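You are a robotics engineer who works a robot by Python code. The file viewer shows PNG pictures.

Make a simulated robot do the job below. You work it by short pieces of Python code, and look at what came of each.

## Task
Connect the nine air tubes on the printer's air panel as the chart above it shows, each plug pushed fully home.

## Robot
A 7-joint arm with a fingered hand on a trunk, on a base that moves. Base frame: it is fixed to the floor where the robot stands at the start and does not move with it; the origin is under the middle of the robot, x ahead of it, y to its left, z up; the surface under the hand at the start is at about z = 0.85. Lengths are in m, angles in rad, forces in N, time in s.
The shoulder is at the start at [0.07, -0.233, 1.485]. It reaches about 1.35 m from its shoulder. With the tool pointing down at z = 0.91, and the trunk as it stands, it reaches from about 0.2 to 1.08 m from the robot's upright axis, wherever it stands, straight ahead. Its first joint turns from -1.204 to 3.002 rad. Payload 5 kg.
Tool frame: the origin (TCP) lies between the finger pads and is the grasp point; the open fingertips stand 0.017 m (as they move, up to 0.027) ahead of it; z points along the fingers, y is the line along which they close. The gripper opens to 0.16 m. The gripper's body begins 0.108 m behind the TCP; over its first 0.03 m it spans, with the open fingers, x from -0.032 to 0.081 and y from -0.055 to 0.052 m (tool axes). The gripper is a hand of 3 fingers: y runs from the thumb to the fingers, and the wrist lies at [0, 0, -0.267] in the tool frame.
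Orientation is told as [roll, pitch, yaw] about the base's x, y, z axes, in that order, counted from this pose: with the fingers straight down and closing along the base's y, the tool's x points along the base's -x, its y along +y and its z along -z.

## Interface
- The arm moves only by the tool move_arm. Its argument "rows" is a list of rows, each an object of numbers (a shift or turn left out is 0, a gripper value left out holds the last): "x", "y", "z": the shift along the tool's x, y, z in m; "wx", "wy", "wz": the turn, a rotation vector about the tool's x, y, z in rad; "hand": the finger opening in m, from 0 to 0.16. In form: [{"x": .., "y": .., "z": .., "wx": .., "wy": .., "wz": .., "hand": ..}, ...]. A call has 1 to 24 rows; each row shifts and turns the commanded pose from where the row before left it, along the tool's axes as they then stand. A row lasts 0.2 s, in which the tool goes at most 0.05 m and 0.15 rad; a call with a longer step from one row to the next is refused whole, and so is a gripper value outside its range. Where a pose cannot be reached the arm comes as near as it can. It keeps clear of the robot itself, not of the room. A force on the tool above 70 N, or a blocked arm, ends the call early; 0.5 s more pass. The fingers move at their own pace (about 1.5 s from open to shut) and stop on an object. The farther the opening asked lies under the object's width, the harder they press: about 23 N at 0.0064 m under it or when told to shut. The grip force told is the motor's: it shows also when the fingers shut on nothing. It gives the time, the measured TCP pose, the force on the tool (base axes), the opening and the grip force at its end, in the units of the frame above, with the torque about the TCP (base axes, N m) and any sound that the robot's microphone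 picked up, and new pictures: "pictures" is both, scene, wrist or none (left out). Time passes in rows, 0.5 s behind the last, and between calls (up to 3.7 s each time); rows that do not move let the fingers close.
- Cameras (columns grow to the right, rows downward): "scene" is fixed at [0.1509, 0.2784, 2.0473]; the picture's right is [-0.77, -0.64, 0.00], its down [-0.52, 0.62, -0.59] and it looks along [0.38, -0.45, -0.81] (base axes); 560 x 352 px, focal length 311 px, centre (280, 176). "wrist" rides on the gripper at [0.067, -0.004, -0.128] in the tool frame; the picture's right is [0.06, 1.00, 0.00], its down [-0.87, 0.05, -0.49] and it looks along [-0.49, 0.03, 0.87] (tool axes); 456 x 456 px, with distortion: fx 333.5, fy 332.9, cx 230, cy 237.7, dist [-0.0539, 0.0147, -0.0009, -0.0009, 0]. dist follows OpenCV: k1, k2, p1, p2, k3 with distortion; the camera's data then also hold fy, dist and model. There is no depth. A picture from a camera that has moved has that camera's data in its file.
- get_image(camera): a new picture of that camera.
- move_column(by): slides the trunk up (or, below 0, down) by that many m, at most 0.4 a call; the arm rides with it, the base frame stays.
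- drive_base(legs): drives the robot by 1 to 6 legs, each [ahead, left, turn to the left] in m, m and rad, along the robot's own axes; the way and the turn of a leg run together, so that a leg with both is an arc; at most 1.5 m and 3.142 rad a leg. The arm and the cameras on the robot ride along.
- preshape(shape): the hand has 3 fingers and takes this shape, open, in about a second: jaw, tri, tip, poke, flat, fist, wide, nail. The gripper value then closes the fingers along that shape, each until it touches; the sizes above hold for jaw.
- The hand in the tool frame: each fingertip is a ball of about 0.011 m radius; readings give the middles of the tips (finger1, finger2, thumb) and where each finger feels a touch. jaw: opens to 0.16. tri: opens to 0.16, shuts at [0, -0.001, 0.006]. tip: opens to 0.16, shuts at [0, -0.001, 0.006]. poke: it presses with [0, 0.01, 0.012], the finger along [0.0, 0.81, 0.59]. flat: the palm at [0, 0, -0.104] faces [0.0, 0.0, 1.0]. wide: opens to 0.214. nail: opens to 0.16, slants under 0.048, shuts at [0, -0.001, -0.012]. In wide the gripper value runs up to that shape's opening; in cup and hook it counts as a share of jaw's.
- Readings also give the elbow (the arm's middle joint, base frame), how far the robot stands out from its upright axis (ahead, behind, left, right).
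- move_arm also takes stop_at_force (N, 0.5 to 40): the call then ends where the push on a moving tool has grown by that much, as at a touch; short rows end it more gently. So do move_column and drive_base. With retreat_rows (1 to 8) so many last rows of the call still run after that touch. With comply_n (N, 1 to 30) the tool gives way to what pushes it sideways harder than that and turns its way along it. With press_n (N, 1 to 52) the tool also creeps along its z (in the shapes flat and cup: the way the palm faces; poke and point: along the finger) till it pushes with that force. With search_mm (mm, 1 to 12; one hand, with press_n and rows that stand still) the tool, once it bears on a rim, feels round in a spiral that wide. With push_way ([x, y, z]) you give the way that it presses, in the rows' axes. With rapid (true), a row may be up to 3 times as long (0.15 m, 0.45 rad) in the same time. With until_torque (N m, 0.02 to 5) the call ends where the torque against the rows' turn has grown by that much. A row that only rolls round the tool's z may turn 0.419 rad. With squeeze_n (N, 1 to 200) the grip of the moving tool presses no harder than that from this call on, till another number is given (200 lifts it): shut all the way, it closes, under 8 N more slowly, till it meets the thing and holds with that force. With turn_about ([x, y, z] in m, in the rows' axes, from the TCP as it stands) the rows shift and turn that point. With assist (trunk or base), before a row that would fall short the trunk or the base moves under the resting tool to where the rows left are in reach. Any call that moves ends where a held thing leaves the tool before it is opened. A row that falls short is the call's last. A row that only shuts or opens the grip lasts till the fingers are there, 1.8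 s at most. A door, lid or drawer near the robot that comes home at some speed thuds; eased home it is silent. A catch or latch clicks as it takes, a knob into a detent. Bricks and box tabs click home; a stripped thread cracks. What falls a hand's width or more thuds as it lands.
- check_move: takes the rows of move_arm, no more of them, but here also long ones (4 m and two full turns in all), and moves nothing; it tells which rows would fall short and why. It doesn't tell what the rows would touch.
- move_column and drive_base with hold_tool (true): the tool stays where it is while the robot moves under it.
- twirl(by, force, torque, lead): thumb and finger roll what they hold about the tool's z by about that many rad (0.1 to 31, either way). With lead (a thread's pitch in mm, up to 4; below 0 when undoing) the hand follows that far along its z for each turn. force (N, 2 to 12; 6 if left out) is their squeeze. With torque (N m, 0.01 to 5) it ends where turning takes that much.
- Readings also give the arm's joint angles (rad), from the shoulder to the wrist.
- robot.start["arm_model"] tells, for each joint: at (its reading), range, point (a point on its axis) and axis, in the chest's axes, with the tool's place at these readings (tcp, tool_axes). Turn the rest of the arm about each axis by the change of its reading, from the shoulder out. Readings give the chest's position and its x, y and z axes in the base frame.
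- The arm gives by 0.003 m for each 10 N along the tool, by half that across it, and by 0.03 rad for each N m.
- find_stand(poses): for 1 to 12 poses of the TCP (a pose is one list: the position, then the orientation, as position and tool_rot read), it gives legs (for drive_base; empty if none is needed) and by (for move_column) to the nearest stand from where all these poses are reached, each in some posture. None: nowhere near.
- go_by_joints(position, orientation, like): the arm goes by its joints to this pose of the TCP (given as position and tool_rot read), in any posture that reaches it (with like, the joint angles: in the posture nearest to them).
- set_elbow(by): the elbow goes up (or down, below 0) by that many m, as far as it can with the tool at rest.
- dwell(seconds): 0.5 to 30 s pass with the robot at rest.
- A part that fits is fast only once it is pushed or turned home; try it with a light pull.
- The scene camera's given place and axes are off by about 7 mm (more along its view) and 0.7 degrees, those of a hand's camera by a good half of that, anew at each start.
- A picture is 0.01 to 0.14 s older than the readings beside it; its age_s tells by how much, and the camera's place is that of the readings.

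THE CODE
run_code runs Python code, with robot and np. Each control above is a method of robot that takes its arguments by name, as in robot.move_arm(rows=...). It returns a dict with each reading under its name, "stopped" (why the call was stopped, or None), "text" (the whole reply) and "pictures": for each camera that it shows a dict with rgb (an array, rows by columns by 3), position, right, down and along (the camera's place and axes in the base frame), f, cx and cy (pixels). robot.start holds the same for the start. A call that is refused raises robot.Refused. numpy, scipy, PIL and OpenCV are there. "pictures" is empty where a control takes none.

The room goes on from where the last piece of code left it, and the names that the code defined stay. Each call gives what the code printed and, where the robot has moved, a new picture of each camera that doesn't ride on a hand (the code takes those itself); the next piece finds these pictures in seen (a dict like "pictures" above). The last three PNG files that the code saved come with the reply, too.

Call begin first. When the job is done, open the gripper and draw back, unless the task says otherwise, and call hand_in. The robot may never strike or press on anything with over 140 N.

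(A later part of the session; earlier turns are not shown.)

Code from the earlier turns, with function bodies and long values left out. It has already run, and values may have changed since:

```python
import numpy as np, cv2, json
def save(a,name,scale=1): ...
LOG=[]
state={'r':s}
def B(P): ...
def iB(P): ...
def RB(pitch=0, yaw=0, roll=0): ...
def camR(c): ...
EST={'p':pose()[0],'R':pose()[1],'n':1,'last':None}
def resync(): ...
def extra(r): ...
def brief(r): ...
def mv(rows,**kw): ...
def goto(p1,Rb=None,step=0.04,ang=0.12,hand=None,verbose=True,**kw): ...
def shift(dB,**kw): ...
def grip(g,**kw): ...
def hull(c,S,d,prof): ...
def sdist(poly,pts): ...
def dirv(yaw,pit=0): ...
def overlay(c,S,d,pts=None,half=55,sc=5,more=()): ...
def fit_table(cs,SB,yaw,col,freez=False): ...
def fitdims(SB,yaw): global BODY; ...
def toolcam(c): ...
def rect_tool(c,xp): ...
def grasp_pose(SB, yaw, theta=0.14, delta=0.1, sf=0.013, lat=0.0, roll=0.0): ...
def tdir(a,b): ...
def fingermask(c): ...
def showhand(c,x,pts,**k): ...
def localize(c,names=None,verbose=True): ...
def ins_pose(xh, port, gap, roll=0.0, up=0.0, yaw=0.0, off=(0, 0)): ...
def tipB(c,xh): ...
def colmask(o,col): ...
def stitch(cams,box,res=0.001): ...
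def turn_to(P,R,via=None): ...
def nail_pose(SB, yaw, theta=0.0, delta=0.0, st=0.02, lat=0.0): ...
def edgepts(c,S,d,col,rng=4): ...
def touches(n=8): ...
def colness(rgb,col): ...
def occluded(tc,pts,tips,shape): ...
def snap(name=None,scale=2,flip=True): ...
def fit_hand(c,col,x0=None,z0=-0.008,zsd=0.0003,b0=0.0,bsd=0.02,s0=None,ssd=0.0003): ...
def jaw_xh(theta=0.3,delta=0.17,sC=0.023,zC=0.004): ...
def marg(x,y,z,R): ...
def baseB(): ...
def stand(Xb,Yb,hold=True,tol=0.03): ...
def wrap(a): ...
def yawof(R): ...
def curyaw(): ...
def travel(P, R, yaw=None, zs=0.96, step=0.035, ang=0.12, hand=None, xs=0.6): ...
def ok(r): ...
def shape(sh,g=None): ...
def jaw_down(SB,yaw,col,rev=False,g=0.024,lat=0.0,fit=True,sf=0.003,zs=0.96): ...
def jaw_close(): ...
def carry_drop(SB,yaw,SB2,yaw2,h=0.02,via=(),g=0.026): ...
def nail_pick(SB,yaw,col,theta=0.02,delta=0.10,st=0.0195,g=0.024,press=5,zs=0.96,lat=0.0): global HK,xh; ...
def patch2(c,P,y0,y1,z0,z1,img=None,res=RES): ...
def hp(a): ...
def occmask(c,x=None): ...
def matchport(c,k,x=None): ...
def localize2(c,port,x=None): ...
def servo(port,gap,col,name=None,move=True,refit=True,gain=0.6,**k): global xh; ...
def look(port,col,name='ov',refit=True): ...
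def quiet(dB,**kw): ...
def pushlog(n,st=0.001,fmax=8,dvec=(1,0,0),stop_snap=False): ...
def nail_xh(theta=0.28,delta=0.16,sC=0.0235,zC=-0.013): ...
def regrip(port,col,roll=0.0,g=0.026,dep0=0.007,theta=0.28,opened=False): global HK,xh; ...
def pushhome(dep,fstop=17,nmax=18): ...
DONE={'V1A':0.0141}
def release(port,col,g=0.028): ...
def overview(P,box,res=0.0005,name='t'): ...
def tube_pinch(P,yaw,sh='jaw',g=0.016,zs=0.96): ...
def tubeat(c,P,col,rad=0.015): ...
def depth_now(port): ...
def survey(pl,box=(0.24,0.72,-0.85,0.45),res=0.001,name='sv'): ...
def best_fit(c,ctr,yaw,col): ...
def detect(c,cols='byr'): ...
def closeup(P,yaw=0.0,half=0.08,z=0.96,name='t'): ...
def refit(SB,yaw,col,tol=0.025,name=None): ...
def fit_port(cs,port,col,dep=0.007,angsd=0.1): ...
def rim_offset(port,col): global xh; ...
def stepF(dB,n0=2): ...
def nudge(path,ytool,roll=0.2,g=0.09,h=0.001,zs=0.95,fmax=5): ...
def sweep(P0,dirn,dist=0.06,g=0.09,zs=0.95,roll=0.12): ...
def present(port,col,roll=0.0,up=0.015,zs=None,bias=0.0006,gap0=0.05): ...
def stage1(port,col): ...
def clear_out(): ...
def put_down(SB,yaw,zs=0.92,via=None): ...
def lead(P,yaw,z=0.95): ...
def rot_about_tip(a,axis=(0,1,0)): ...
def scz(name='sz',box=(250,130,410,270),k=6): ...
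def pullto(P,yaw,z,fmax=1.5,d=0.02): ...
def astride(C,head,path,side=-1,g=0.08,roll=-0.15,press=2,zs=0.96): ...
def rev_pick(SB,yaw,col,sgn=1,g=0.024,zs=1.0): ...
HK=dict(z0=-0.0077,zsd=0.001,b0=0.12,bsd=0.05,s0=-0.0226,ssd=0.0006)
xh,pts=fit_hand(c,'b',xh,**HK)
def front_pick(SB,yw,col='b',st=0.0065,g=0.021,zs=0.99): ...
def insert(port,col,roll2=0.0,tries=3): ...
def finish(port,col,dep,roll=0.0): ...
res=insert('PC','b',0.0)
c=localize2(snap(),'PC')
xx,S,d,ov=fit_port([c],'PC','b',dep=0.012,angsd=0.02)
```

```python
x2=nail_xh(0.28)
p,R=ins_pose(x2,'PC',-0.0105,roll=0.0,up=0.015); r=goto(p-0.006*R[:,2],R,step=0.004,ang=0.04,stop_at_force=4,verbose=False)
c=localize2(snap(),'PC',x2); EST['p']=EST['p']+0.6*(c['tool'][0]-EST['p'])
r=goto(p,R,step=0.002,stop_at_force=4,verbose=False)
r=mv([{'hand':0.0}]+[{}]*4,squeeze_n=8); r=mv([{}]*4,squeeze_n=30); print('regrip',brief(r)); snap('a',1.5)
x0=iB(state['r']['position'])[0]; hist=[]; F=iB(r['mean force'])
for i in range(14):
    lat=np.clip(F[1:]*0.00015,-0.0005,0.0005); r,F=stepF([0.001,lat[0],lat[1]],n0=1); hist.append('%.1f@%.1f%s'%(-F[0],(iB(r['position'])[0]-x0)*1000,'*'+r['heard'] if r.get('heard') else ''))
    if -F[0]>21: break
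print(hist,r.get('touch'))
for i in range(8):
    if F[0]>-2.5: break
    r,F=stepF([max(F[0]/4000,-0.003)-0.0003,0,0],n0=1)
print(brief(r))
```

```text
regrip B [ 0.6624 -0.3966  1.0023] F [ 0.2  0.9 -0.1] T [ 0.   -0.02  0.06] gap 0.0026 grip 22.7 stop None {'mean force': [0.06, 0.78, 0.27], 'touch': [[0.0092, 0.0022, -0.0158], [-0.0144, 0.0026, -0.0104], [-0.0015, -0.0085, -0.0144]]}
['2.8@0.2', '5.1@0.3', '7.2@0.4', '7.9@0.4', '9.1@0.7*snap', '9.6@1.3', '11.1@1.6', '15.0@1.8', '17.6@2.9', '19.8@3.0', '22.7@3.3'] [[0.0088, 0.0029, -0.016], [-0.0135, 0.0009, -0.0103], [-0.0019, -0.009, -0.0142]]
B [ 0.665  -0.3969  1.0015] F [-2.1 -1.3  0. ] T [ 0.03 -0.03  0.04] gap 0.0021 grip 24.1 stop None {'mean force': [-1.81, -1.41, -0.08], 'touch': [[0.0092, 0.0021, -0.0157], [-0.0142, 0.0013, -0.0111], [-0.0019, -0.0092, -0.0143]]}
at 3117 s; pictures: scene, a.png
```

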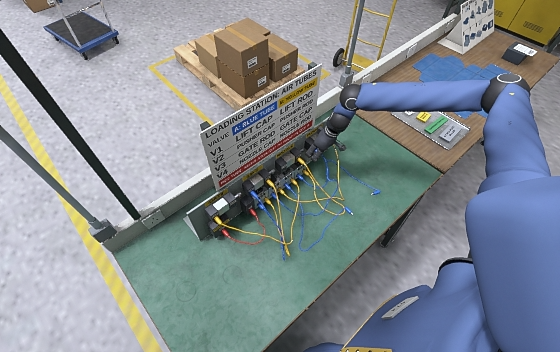

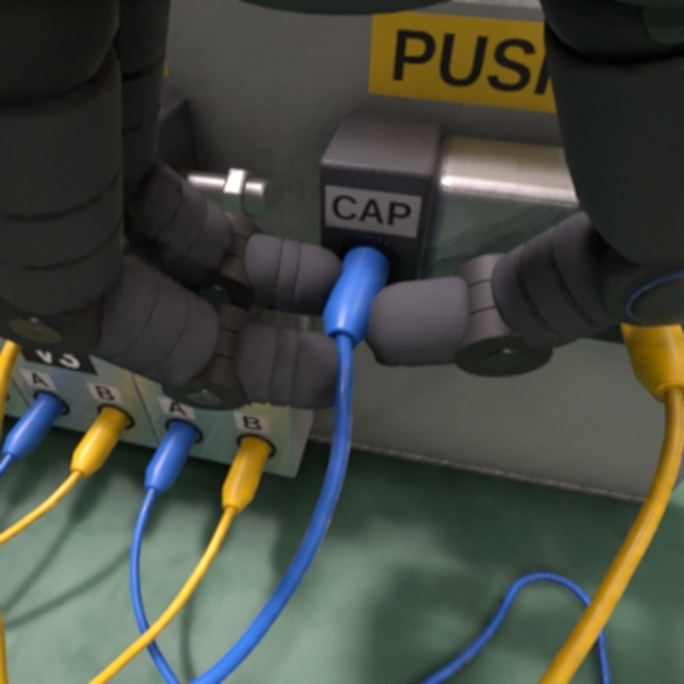

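```python
release('PC','b'); clear_out()
stand(-0.08,0.12)
cams=survey([(0.42,-0.52,1.09),(0.42,-0.32,1.09),(0.42,-0.12,1.09)],box=(0.25,0.74,-0.66,0.06),res=0.0007)
```

```text
PC depth 1 [ 0.0146 -0.0254 -0.0178  0.0003 -0.    ]
b [0.4061, -0.3704] 3.094 0.21
b [0.4032, -0.5232] 1.201 0.31
y [0.6898, -0.5136] 2.52 0.78
b [0.4406, -0.3695] -0.138 0.47
y [0.6696, 0.1149] -2.585 0.55
y [0.4759, -0.0545] -2.469 0.79
at 3131 s; pictures: scene, ov2.png, sv.png
```

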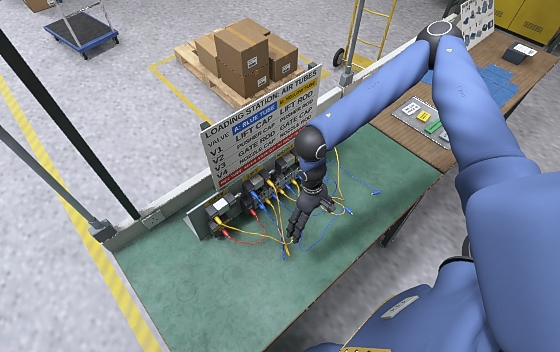

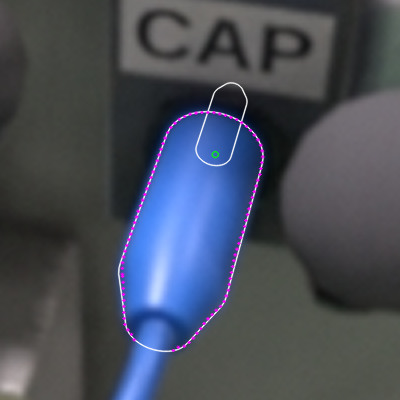

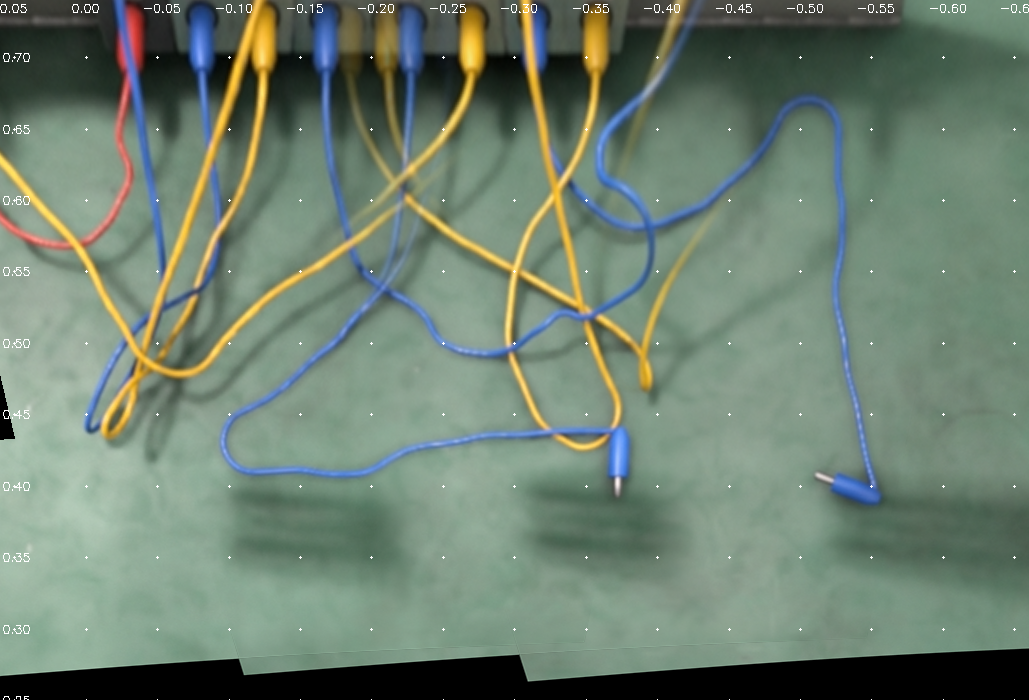

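```python
stand(-0.08,0.06)
front_pick(np.array([0.4061,-0.3704]),3.094,st=0.006,zs=1.05)
```

```text
base [-0.084  0.062] tool [ 0.42  -0.121  1.089] None [] [1.705, 0.744, -1.981, 2.334, -1.276, -0.045, 1.566]
plug [ 0.4062 -0.3727  0.8565  3.0989] err 0.26 n 110
down B [ 0.4108 -0.3744  0.8491] F [-1.5 -0.2  5.7] T [-0.02 -0.01  0.01] gap 0.0209 grip 0.1 stop None {'mean force': [-0.58, 0.27, 3.78], 'touch': [[0.0159, 0.0182, -0.0021], [-0.015, 0.0178, -0.0019], [0.0005, -0.0222, -0.0021]]}
shut B [ 0.4111 -0.3741  0.8488] F [ 1.2 -2.1  4.4] T [-0.04  0.01  0.03] gap 0.009 grip 4.8 stop None {'mean force': [0.08, -0.53, 4.47], 'touch': [[0.0155, 0.0103, -0.0053], [-0.0158, 0.0101, -0.0048], [0.0006, -0.0077, -0.0111]]}
lift B [ 0.41   -0.3752  0.856 ] F [-0.3  0.6  0.3] T [ 0.01  0.02 -0.01] gap 0.0079 grip 4.7 stop None {'touch': [[0.0136, 0.0035, -0.0094], [-0.016, 0.0046, -0.0092], [0.0009, -0.0074, -0.0113]]}
at 3151 s; pictures: scene, a.png, b.png
```

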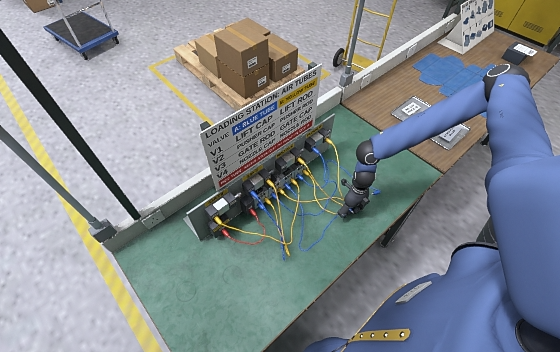

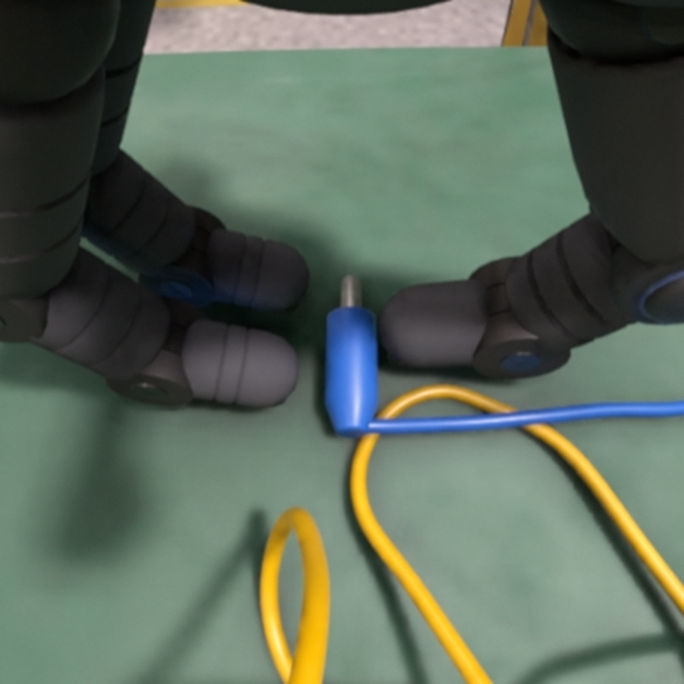

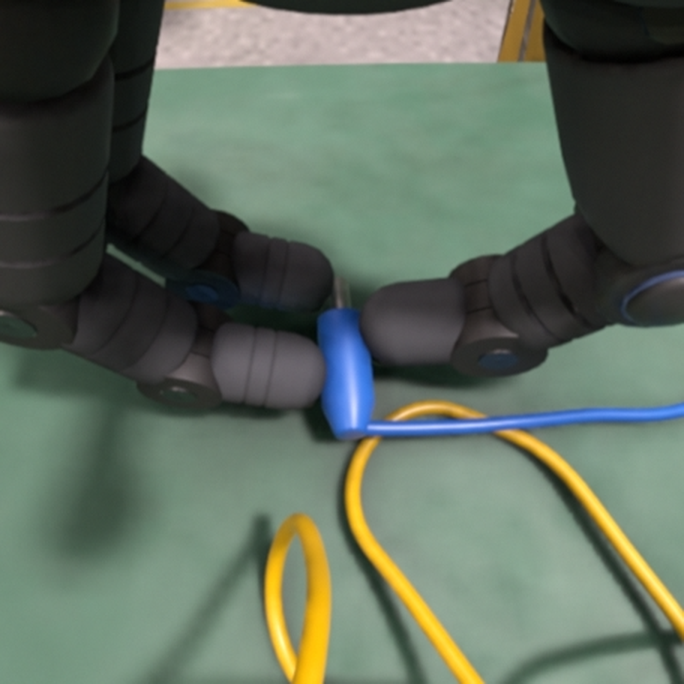

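```python
lead((0.35,-0.375),3.0,z=0.875)
stand(-0.08,0.25)
lead((0.315,-0.29),2.2,z=0.88)
lead((0.31,-0.15),1.7,z=0.88)
stand(-0.08,0.48)
lead((0.325,0.0),1.6,z=0.875)
lead((0.34,0.09),1.55,z=0.862)
r=goto(B([0.34,0.092,0.8505]),step=0.003,stop_at_force=3,verbose=False); grip(0.028); shift([0,0,0.12],step=0.02,verbose=False)
shape('jaw',0.16); c=closeup((0.38,0.03),yaw=0,half=0.14,z=1.05); print(detect(c,'b'))
```

```text
lead [ 0.349 -0.375  0.873] [ 0.3 -0.7 -0.1] 0.0076 4.8 True
base [-0.079  0.247] tool [ 0.349 -0.374  0.875] None [] [1.363, 1.518, -2.082, 1.969, -0.897, -0.279, -2.627]
lead [ 0.316 -0.291  0.88 ] [ 0.1 -0.5  0. ] 0.0073 5.3 True
lead [ 0.311 -0.15   0.878] [-0.1  0.1 -0.1] 0.0073 4.7 True
base [-0.078  0.484] tool [ 0.311 -0.146  0.879] None [] [1.241, 1.588, -1.981, 2.007, -0.874, -0.291, -1.367]
lead [0.324 0.    0.874] [-0.9  0.7  0.3] 0.0073 4.9 True
lead [0.342 0.089 0.86 ] [ 0.4  0.1 -0.5] 0.0073 5.3 True
[('b', array([0.3405, 0.0957]), 1.654, 0.34)]
at 3183 s; pictures: scene, t.png
```

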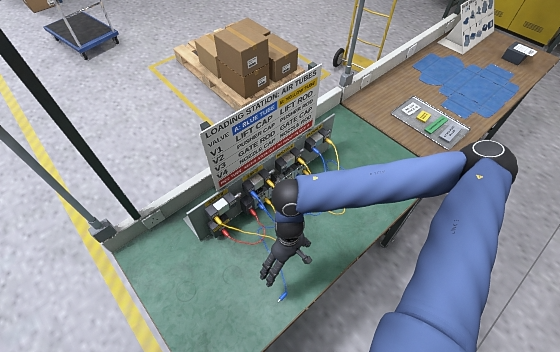

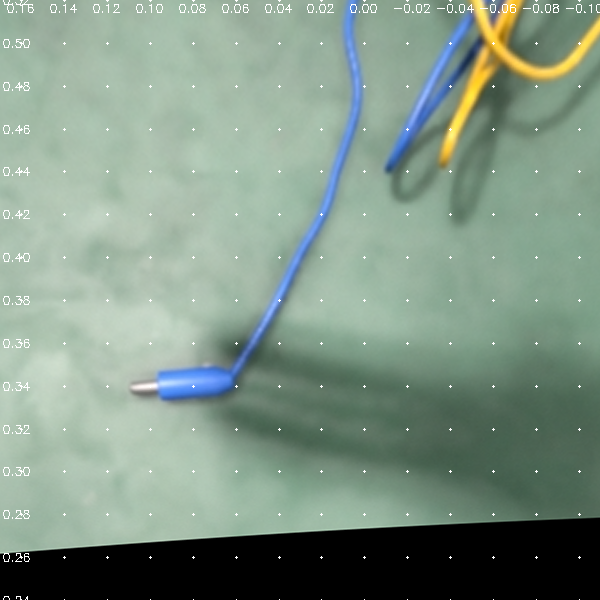

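```python
ok(travel(B([0.46,-0.06,1.10]),RB(0,0.0),yaw=0,zs=1.10)); ca=snap('a',2.0)
ok(travel(B([0.44,0.08,1.10]),RB(0,-0.5),yaw=-0.5,zs=1.10)); cb=snap('b',2.0)
```

```text
at 3186 s; pictures: scene, a.png, b.png
```

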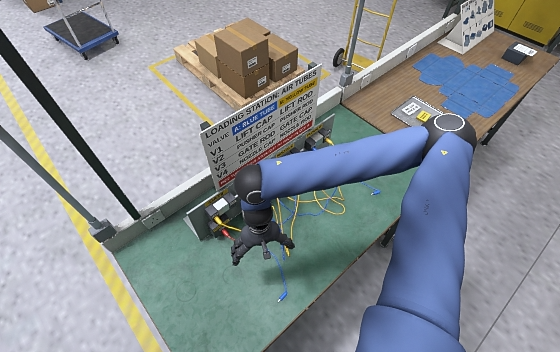

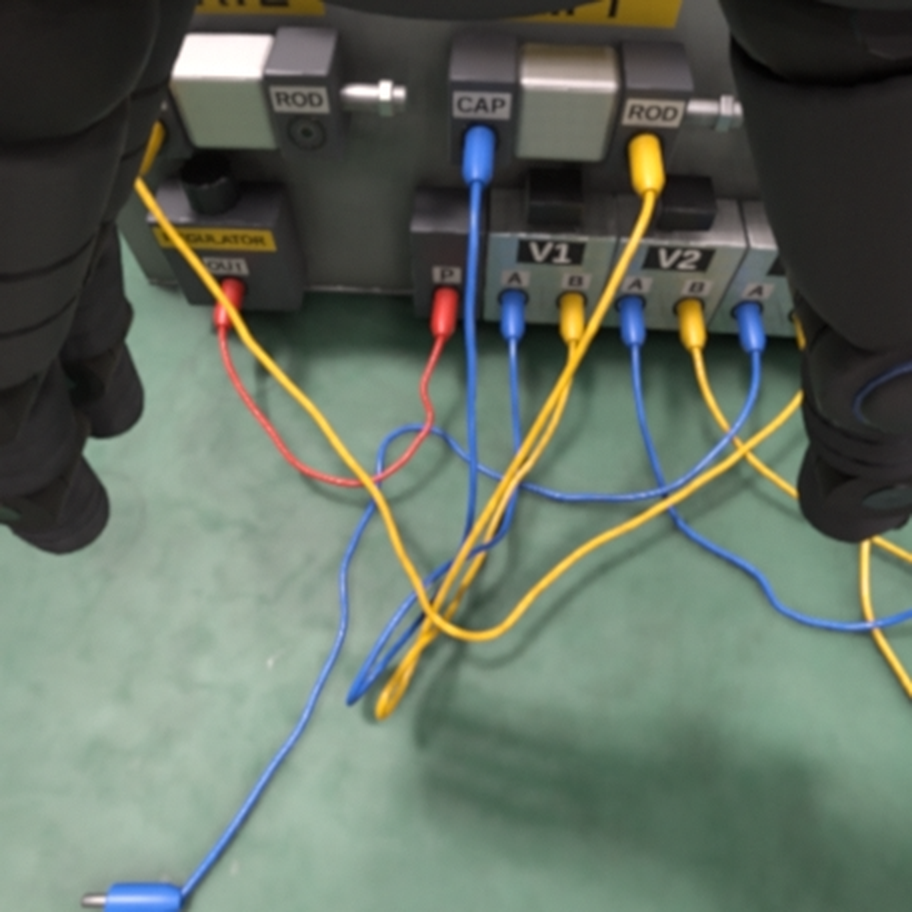

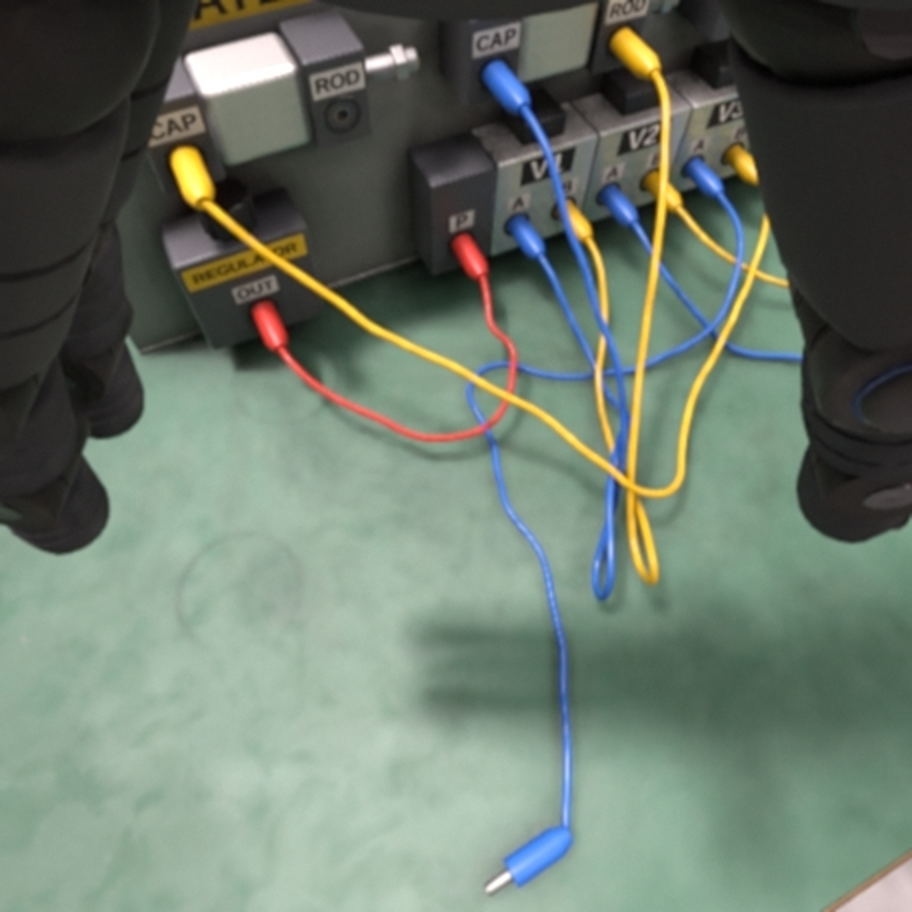

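```python
stand(-0.08,0.52)
nail_pick((0.3405,0.0957),1.654,'b',st=0.020,zs=1.05)
```

```text
base [-0.078  0.52 ] tool [0.441 0.081 1.1  ] None [] [1.6, 1.311, -1.824, 2.246, -1.396, -0.136, 1.436]
plug [0.3382 0.0951 0.8565 1.6541] err 0.32 n 89
plug [0.3387 0.0958 0.8565 1.6524] err 0.27 n 114
down B [0.3382 0.0739 0.8497] F [-1.2  1.1  5.8] T [-0.12  0.05 -0.03] gap 0.0242 grip 0.1 stop None {'mean force': [-0.53, 0.34, 3.55], 'touch': [[0.0198, 0.017, -0.0017], None, [0.0014, -0.0232, -0.0003]]}
shut B [0.3397 0.0748 0.8489] F [-0.3 -1.2  3.1] T [0.   0.   0.01] gap 0.01 grip 5.2 stop None {'mean force': [-0.36, -0.02, 4.16], 'touch': [[0.0138, 0.0105, -0.0053], [-0.0142, 0.0085, -0.0068], [-0.0011, -0.0078, -0.01]]}
on bench [-0.0202 -0.002  -0.0083 -0.1249  0.0288]
lift B [0.3389 0.0752 0.8639] F [-0.3 -0.6  0.3] T [-0.    0.01  0.02] gap 0.0093 grip 5.2 stop None {'touch': [[0.0125, 0.0056, -0.0095], [-0.0144, 0.005, -0.0106], [-0.0015, -0.0075, -0.0112]]}
lifted [-0.0203 -0.0023 -0.0074 -0.1418  0.0262]
at 3205 s; pictures: scene, ov.png
```

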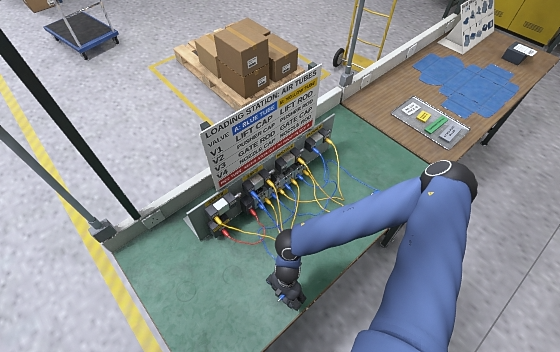

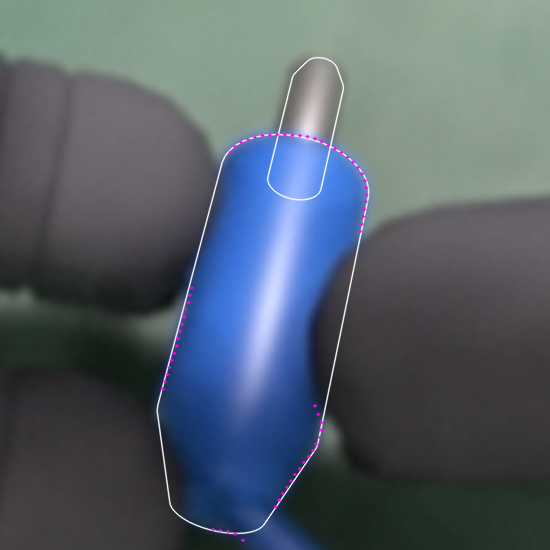

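```python
lead((0.31,0.13),1.9,z=0.90)
lead((0.38,0.11),1.2,z=0.98)
lead((0.45,0.07),0.5,z=1.04)
lead((0.52,0.04),0.15,z=1.05)
c=snap('a',2.0); xh,pts=fit_hand(c,'b',xh,**HK); print(np.round(xh,4))
```

```text
lead [0.311 0.129 0.899] [-0.8  0.4  1.1] 0.008 4.9 True
lead [0.38  0.111 0.979] [-0.7 -0.4  0.1] 0.0072 5.0 True
lead [0.45 0.07 1.04] [-0.3  0.8 -0.1] 0.0072 4.6 True
lead [0.518 0.04  1.05 ] [ 0.2 -0.9 -0.5] 0.0064 5.1 True
[-0.0203 -0.0016 -0.0063 -0.1133  0.0245]
at 3215 s; pictures: scene, a.png
```

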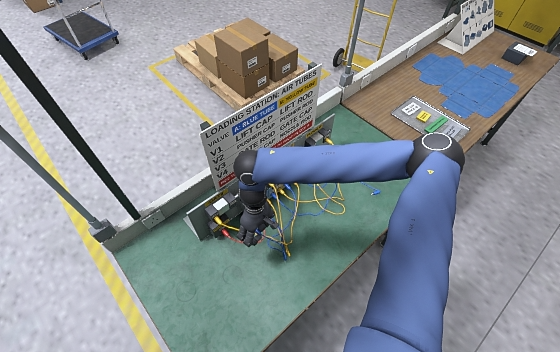

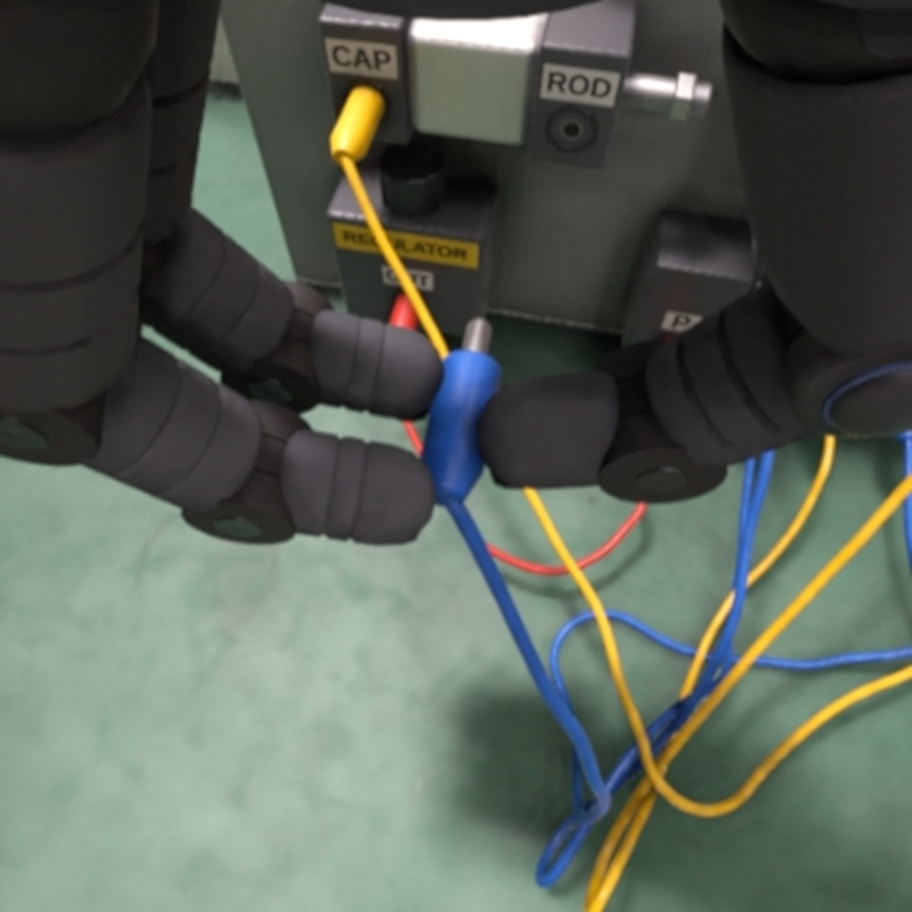

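```python
x_,pts=fit_hand(c,'b',xh,z0=-0.0075,zsd=0.002,b0=0.02,bsd=0.2); print(np.round(x_,4)); save(showhand(c,x_,pts),'ov.png')
save(showhand(c,xh,pts),'ov2.png')
```

```text
[-0.0207 -0.0016 -0.0055 -0.1054  0.0557]
at 3215 s; pictures: ov.png, ov2.png
```

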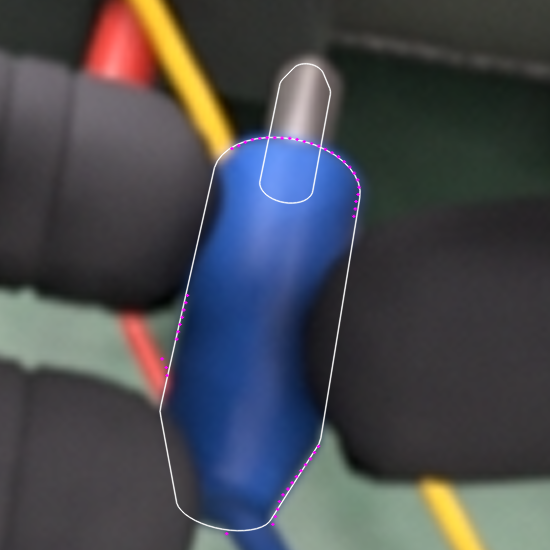

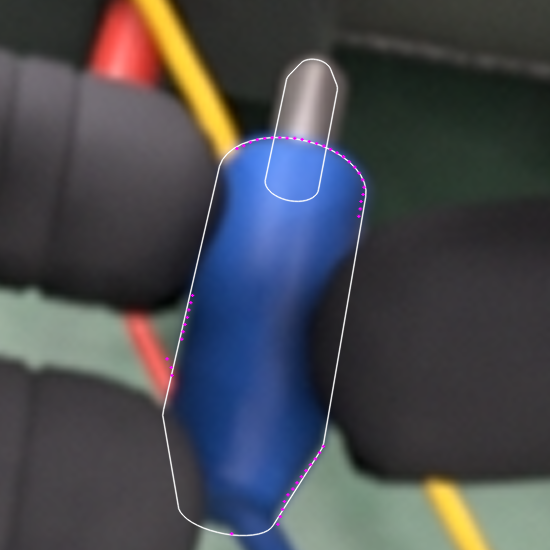

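```python
k=present('GR','b',roll=0.0,zs=1.03,up=0.0)
```

```text
at standoff F [ 0.8 -0.7  0.1] [1.491, 1.154, -1.822, 1.81, -1.237, -0.127, 0.543]
n 1 0.97 xh [-0.0203 -0.0017 -0.0064 -0.1134  0.0255] tip-port mm [-50.5   0.2  -0.8] dir [ 1.    -0.     0.002] gap 0.0063
n 1 0.95 xh [-0.0203 -0.0019 -0.0066 -0.1257  0.0231] tip-port mm [-15.6  -1.1   1.6] dir [ 1.    -0.011  0.004] gap 0.006
n 1 0.93 xh [-0.0203 -0.002  -0.0065 -0.1273  0.0243] tip-port mm [-5.2 -0.5  0.8] dir [ 1.    -0.004 -0.005] gap 0.0061
n 1 0.92 xh [-0.0203 -0.0021 -0.0065 -0.1319  0.0235] tip-port mm [-3.6 -0.3  0.2] dir [ 1.    -0.009 -0.005] gap 0.0061
at 3222 s; pictures: scene, i1.png
```

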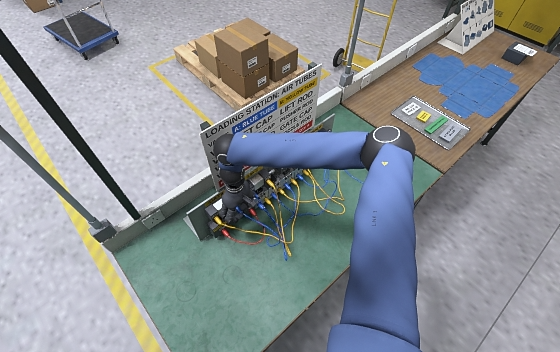

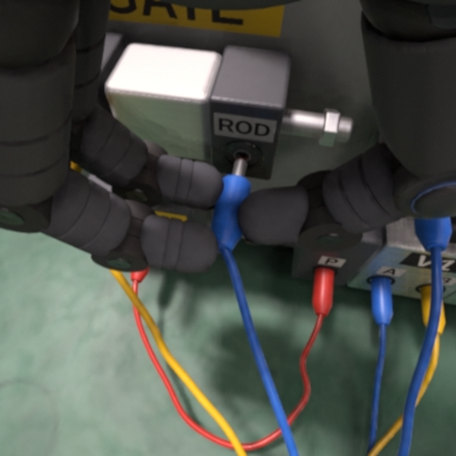

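```python
def repush(port,col,back=0.0105):
    x2=nail_xh(0.28); r=mv([{'hand':0.026},{},{}]); resync()
    p,R=ins_pose(x2,port,-back,roll=0.0,up=0.015); r=goto(p-0.004*R[:,2],R,step=0.004,ang=0.04,stop_at_force=4,verbose=False)
    c=localize2(snap(),port,x2); EST['p']=EST['p']+0.6*(c['tool'][0]-EST['p'])
    r=goto(p,R,step=0.002,stop_at_force=4,verbose=False)
    r=mv([{'hand':0.0}]+[{}]*4,squeeze_n=8); r=mv([{}]*4,squeeze_n=30); print('regrip2',brief(r))
    return pushhome(0.013)
res=insert('GR','b',0.0); print(res, DONE.get('GR'))
```

```text
stage1 -1.7:-0.3 -0.4:-0.4 -0.0:-0.2 2.3:0.7 3.1:1.6 2.7:2.3 4.1:2.8 4.5:3.7 5.8:4.3 6.2:3.1 6.6:3.9 8.8:5.5 | F [-5.5  0.4  0.9] T [-0.   -0.04 -0.02] 0.0057 None
in by [ 0.0076  0.0059  0.0182 -0.0001 -0.0001] 0.96
more [] depth [ 0.0077  0.006   0.0206 -0.0001 -0.0001] F [-5.8  0.2  0.9]
sits 1 0.95 [ 0.0078  0.0022  0.0465 -0.0001 -0.0001]
regrip B [0.6582 0.0318 1.004 ] F [ 1.  -1.   0.7] T [-0.03 -0.   -0.04] gap 0.0036 grip 23.2 stop None {'mean force': [0.11, -0.5, 0.1], 'touch': [[0.0112, 0.0029, -0.0144], [-0.014, 0.0024, -0.012], [-0.0018, -0.0102, -0.0126]]}
push 0.5 2.9 4.8 6.8 8.3 9.4 11.7 12.2 10.1*snap 9.7 11.2 13.1 15.3 18.9 | moved 7.6 mm [-18.9   0.2   0.3] [-0.01 -0.21  0.03] [[0.0103, 0.0033, -0.0157], [-0.0169, 0.0013, -0.008], [-0.0012, -0.0095, -0.0141]]
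GR depth 1 [ 0.0139 -0.0241 -0.0214  0.0001 -0.0001]
True 0.0139
at 3257 s; pictures: scene, ov.png, ov2.png
```

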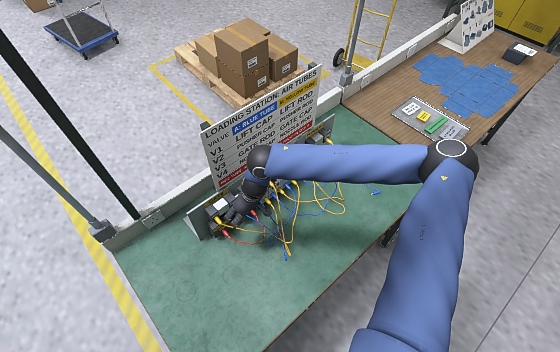

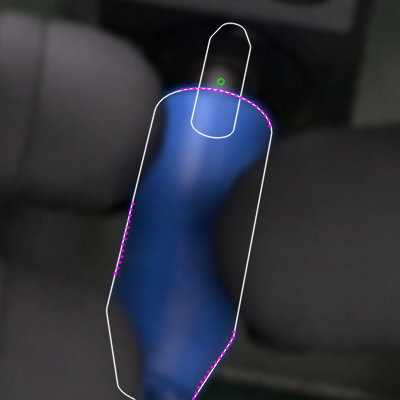

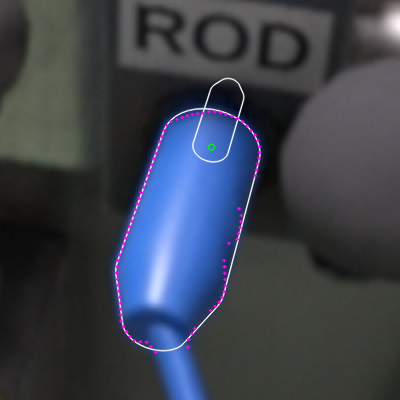

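```python
clear_out()
ok(travel(B([0.38,0.0,1.10]),RB(0,0),yaw=0,zs=1.10)); ok(travel(B([0.38,-0.25,1.10]),RB(0,0),yaw=0,zs=1.10))
stand(-0.08,0.15); ok(travel(B([0.40,-0.53,1.05]),RB(0,0),yaw=0,zs=1.05)); stand(-0.08,0.0)
c=closeup((0.40,-0.53),yaw=0,half=0.09,z=0.98); print(detect(c,'b'))
nudge([(0.424,-0.520),(0.414,-0.521),(0.393,-0.513),(0.369,-0.518),(0.352,-0.533)],1.6,roll=0.2,g=0.11,zs=0.98)
shape('jaw',0.16); c=closeup((0.39,-0.55),yaw=0,half=0.09,z=0.98,name='t1'); print(detect(c,'b'))
```

```text
base [-0.084  0.148] tool [ 0.377 -0.256  1.101] None [] [1.429, 1.323, -1.613, 2.412, -1.48, -0.159, 1.101]
base [-0.083  0.002] tool [ 0.403 -0.53   1.05 ] None [] [1.234, 1.482, -1.527, 2.183, -1.346, -0.195, 0.688]
[('b', array([ 0.4038, -0.5222]), 1.198, 0.36)]
touch height 0.0002 None [ 0.2 -0.2  0.3]
[('b', array([ 0.3561, -0.5474]), 2.631, 0.27)]
at 3306 s; pictures: scene, t.png, t1.png
```

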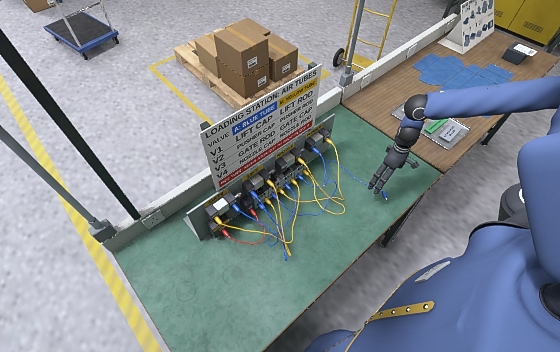

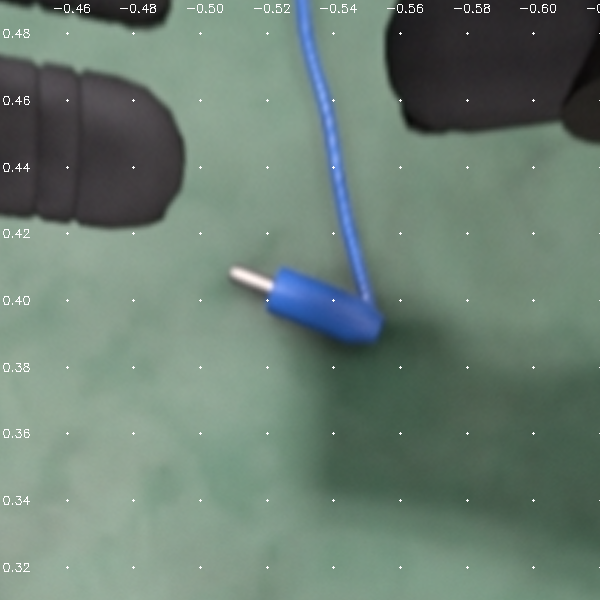

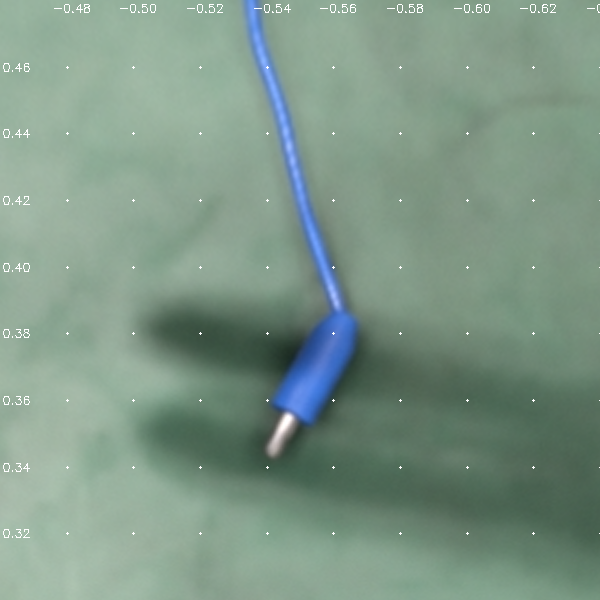

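```python
nail_pick((0.3561,-0.5474),2.631,'b',st=0.020,zs=0.98)
```

```text
plug [ 0.3546 -0.5481  0.8565  2.6299] err 0.26 n 92
plug [ 0.3554 -0.5485  0.8565  2.6274] err 0.19 n 114
down B [ 0.3728 -0.5601  0.8495] F [-1.5  0.7  7.7] T [-0.1  -0.06  0.01] gap 0.0236 grip 0.0 stop None {'mean force': [-0.44, 0.68, 3.92], 'touch': [[0.0202, 0.0176, -0.0014], [-0.0091, 0.016, -0.0008], [0.0017, -0.0224, -0.0013]]}
shut B [ 0.3743 -0.5595  0.8486] F [0.3 0.2 3.5] T [0.01 0.02 0.  ] gap 0.0088 grip 5.1 stop None {'mean force': [0.06, -0.51, 4.0], 'touch': [[0.0129, 0.009, -0.0067], [-0.014, 0.0085, -0.0065], [-0.0013, -0.0094, -0.0091]]}
on bench [-0.0216 -0.0033 -0.0085 -0.1665  0.0247]
lift B [ 0.3728 -0.5604  0.8623] F [-0.6 -0.6  0.1] T [-0.01 -0.01  0.  ] gap 0.0073 grip 3.2 stop None {'touch': [[0.0116, 0.0057, -0.0086], [-0.0139, 0.0046, -0.0094], [-0.002, -0.0069, -0.0092]]}
lifted [-0.0217 -0.0032 -0.0073 -0.1778  0.0243]
at 3324 s; pictures: scene, ov.png
```

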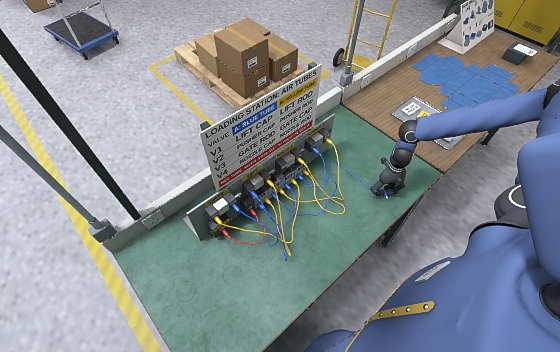

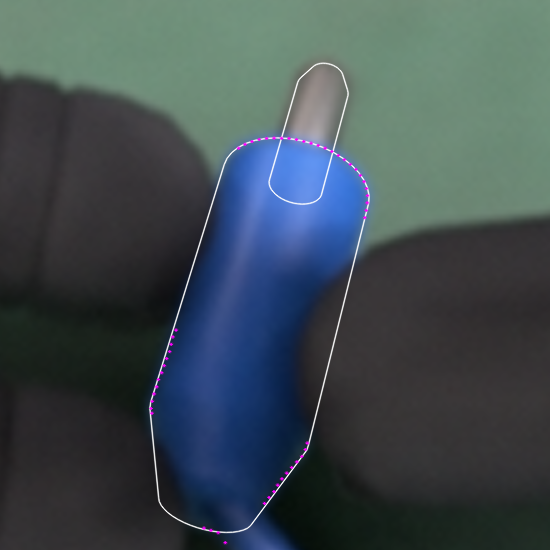

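```python
p_=iB(EST['p']); r=goto(B([p_[0]-0.004,p_[1]+0.002,0.8505]),step=0.003,stop_at_force=3,verbose=False); grip(0.026); shift([0,0,0.04],step=0.01,verbose=False)
c=snap(); ds=[d for d in detect(c,'b') if np.linalg.norm(d[1]-[0.352,-0.547])<0.035]; print(ds)
y_=ds[0][2]; y_=y_+2*np.pi if y_<0 else y_
nail_pick(ds[0][1],y_,'b',st=0.0187,zs=0.92)
```

```text
[('b', array([ 0.351 , -0.5471]), 2.55, 0.2)]
plug [ 0.3507 -0.5473  0.8565  2.5493] err 0.33 n 95
plug [ 0.351  -0.5467  0.8565  2.5469] err 0.25 n 115
down B [ 0.3655 -0.558   0.8481] F [-0.1  1.4  4.1] T [-0.11 -0.03 -0.02] gap 0.0241 grip 0.1 stop None {'mean force': [0.21, -0.22, 3.93], 'touch': [[0.0206, 0.0175, -0.0027], [-0.0091, 0.0156, -0.0011], [0.0001, -0.0234, -0.0006]]}
shut B [ 0.3667 -0.5586  0.8477] F [0.4 0.3 4.1] T [-0.03  0.01  0.04] gap 0.0097 grip 4.7 stop None {'mean force': [-0.54, -0.74, 4.22], 'touch': [[0.0143, 0.011, -0.0069], [-0.0139, 0.0075, -0.0077], [-0.0013, -0.0102, -0.0075]]}
on bench [-0.0192 -0.002  -0.0084 -0.1128  0.0273]
lift B [ 0.3671 -0.5598  0.8617] F [-0.1  0.5  0.3] T [-0.01 -0.01  0.  ] gap 0.0089 grip 5.0 stop None {'touch': [[0.0133, 0.0051, -0.01], [-0.0142, 0.0049, -0.0106], [-0.0013, -0.0075, -0.0094]]}
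lifted [-0.0193 -0.0023 -0.0078 -0.121   0.0231]
at 3338 s; pictures: scene, ov.png
```

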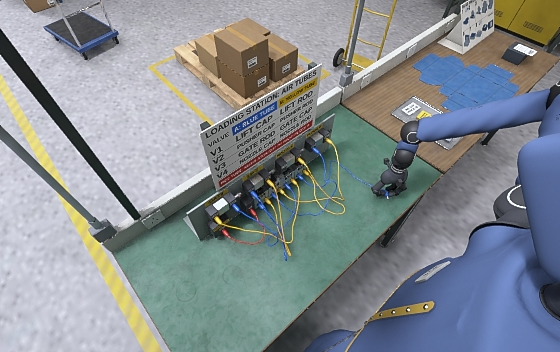

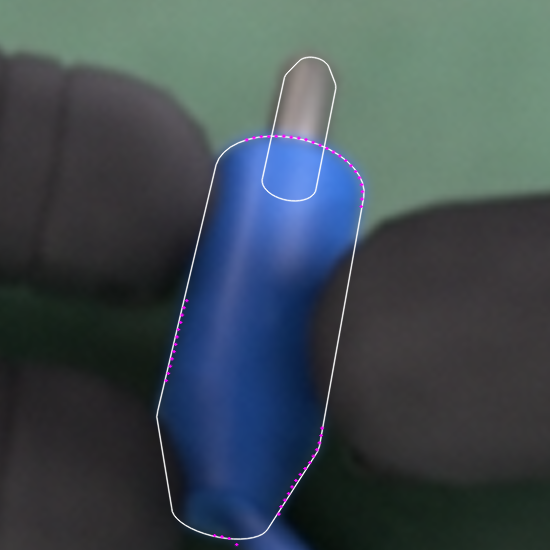

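```python
stand(-0.08,0.20)
lead((0.36,-0.55),2.3,z=0.94)
lead((0.39,-0.48),1.7,z=1.02)
lead((0.41,-0.37),1.3,z=1.06)
scz('sz')
lead((0.45,-0.27),0.7,z=1.06)
c=snap('a',2.0); scz('sz2')
```

```text
base [-0.077  0.199] tool [ 0.364 -0.559  0.862] None [] [0.773, 1.545, -1.456, 1.693, -0.904, -0.091, -2.52]
lead [ 0.36  -0.549  0.939] [ 0.4 -0.4 -0.3] 0.0084 5.3 True
lead [ 0.392 -0.479  1.02 ] [-0.2 -0.6  0.2] 0.0084 5.3 True
lead [ 0.41  -0.37   1.059] [0.9 0.6 0.2] 0.0084 5.0 True
lead [ 0.45 -0.27  1.06] [-0.5 -0.2  0.1] 0.0072 4.8 True
at 3352 s; pictures: scene, sz.png, a.png, sz2.png
```

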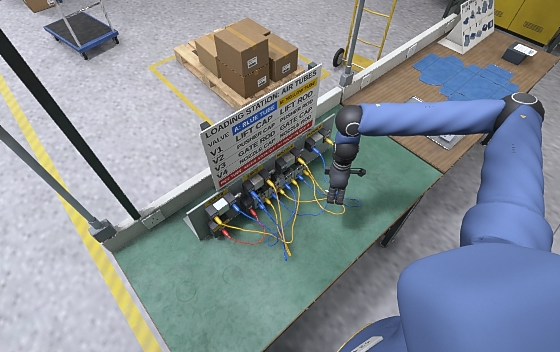

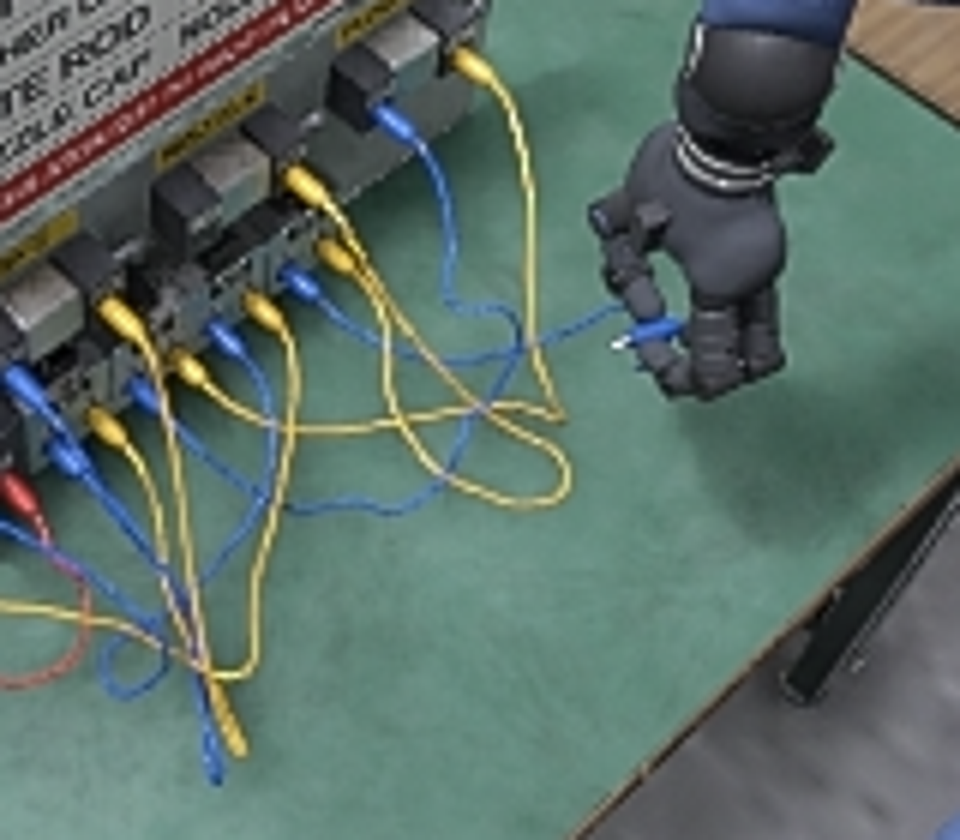

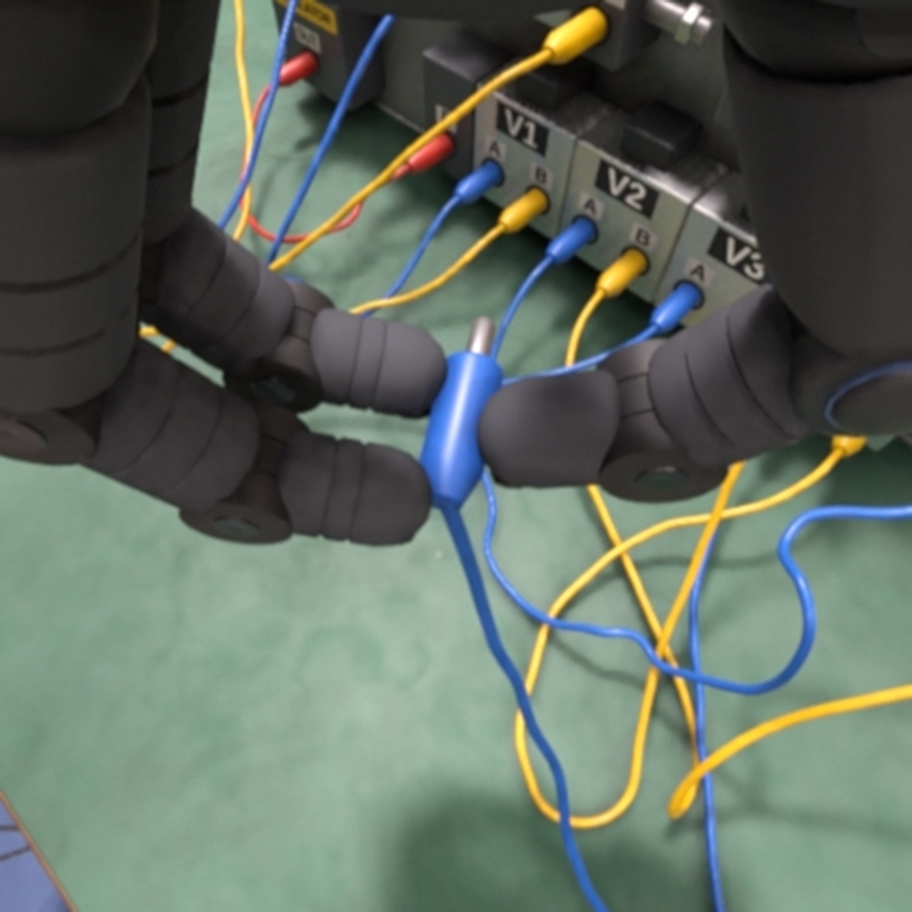

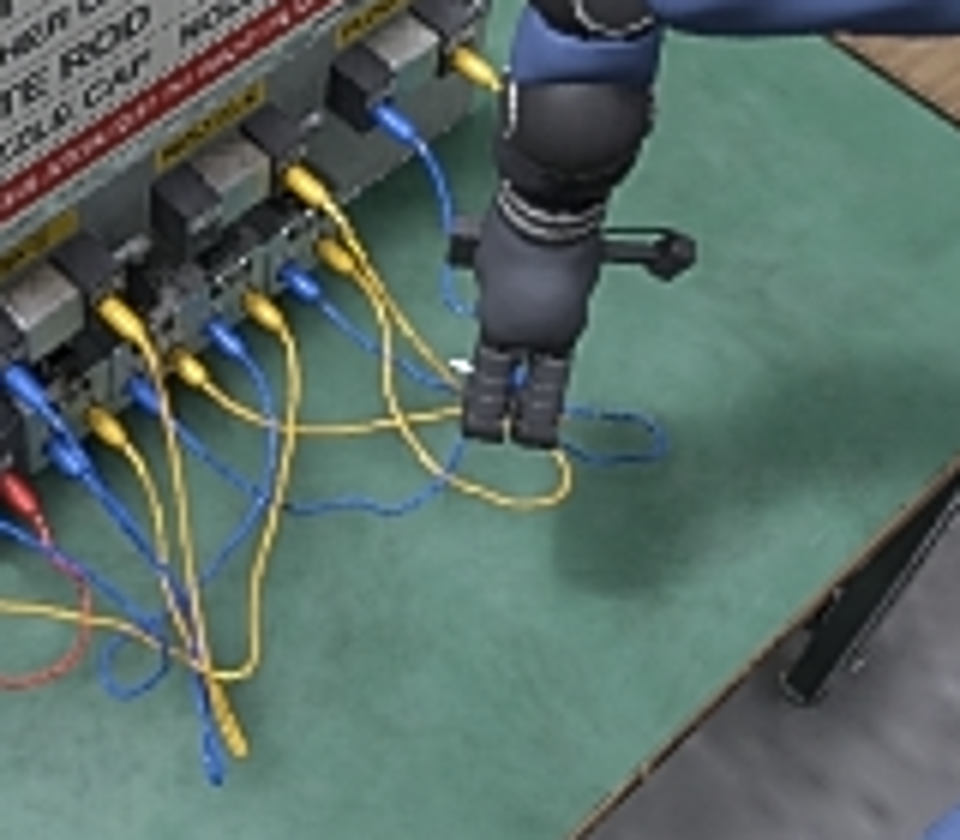

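```python
print(DONE)
r=snap('cur',1.5)
```

```text
{'V1A': 0.0141, 'OUT': 0.014, 'P': 0.0138, 'V1B': 0.0149, 'V2A': 0.0147, 'LC': 0.0141, 'V2B': 0.0147, 'V3A': 0.0146, 'LR': 0.0137, 'GC': 0.0144, 'V3B': 0.0146, 'V4A': 0.0149, 'V4B': 0.0147, 'NR': 0.014, 'PR': 0.0144, 'PC': 0.0146, 'GR': 0.0139}
at 3352 s; pictures: cur.png
```

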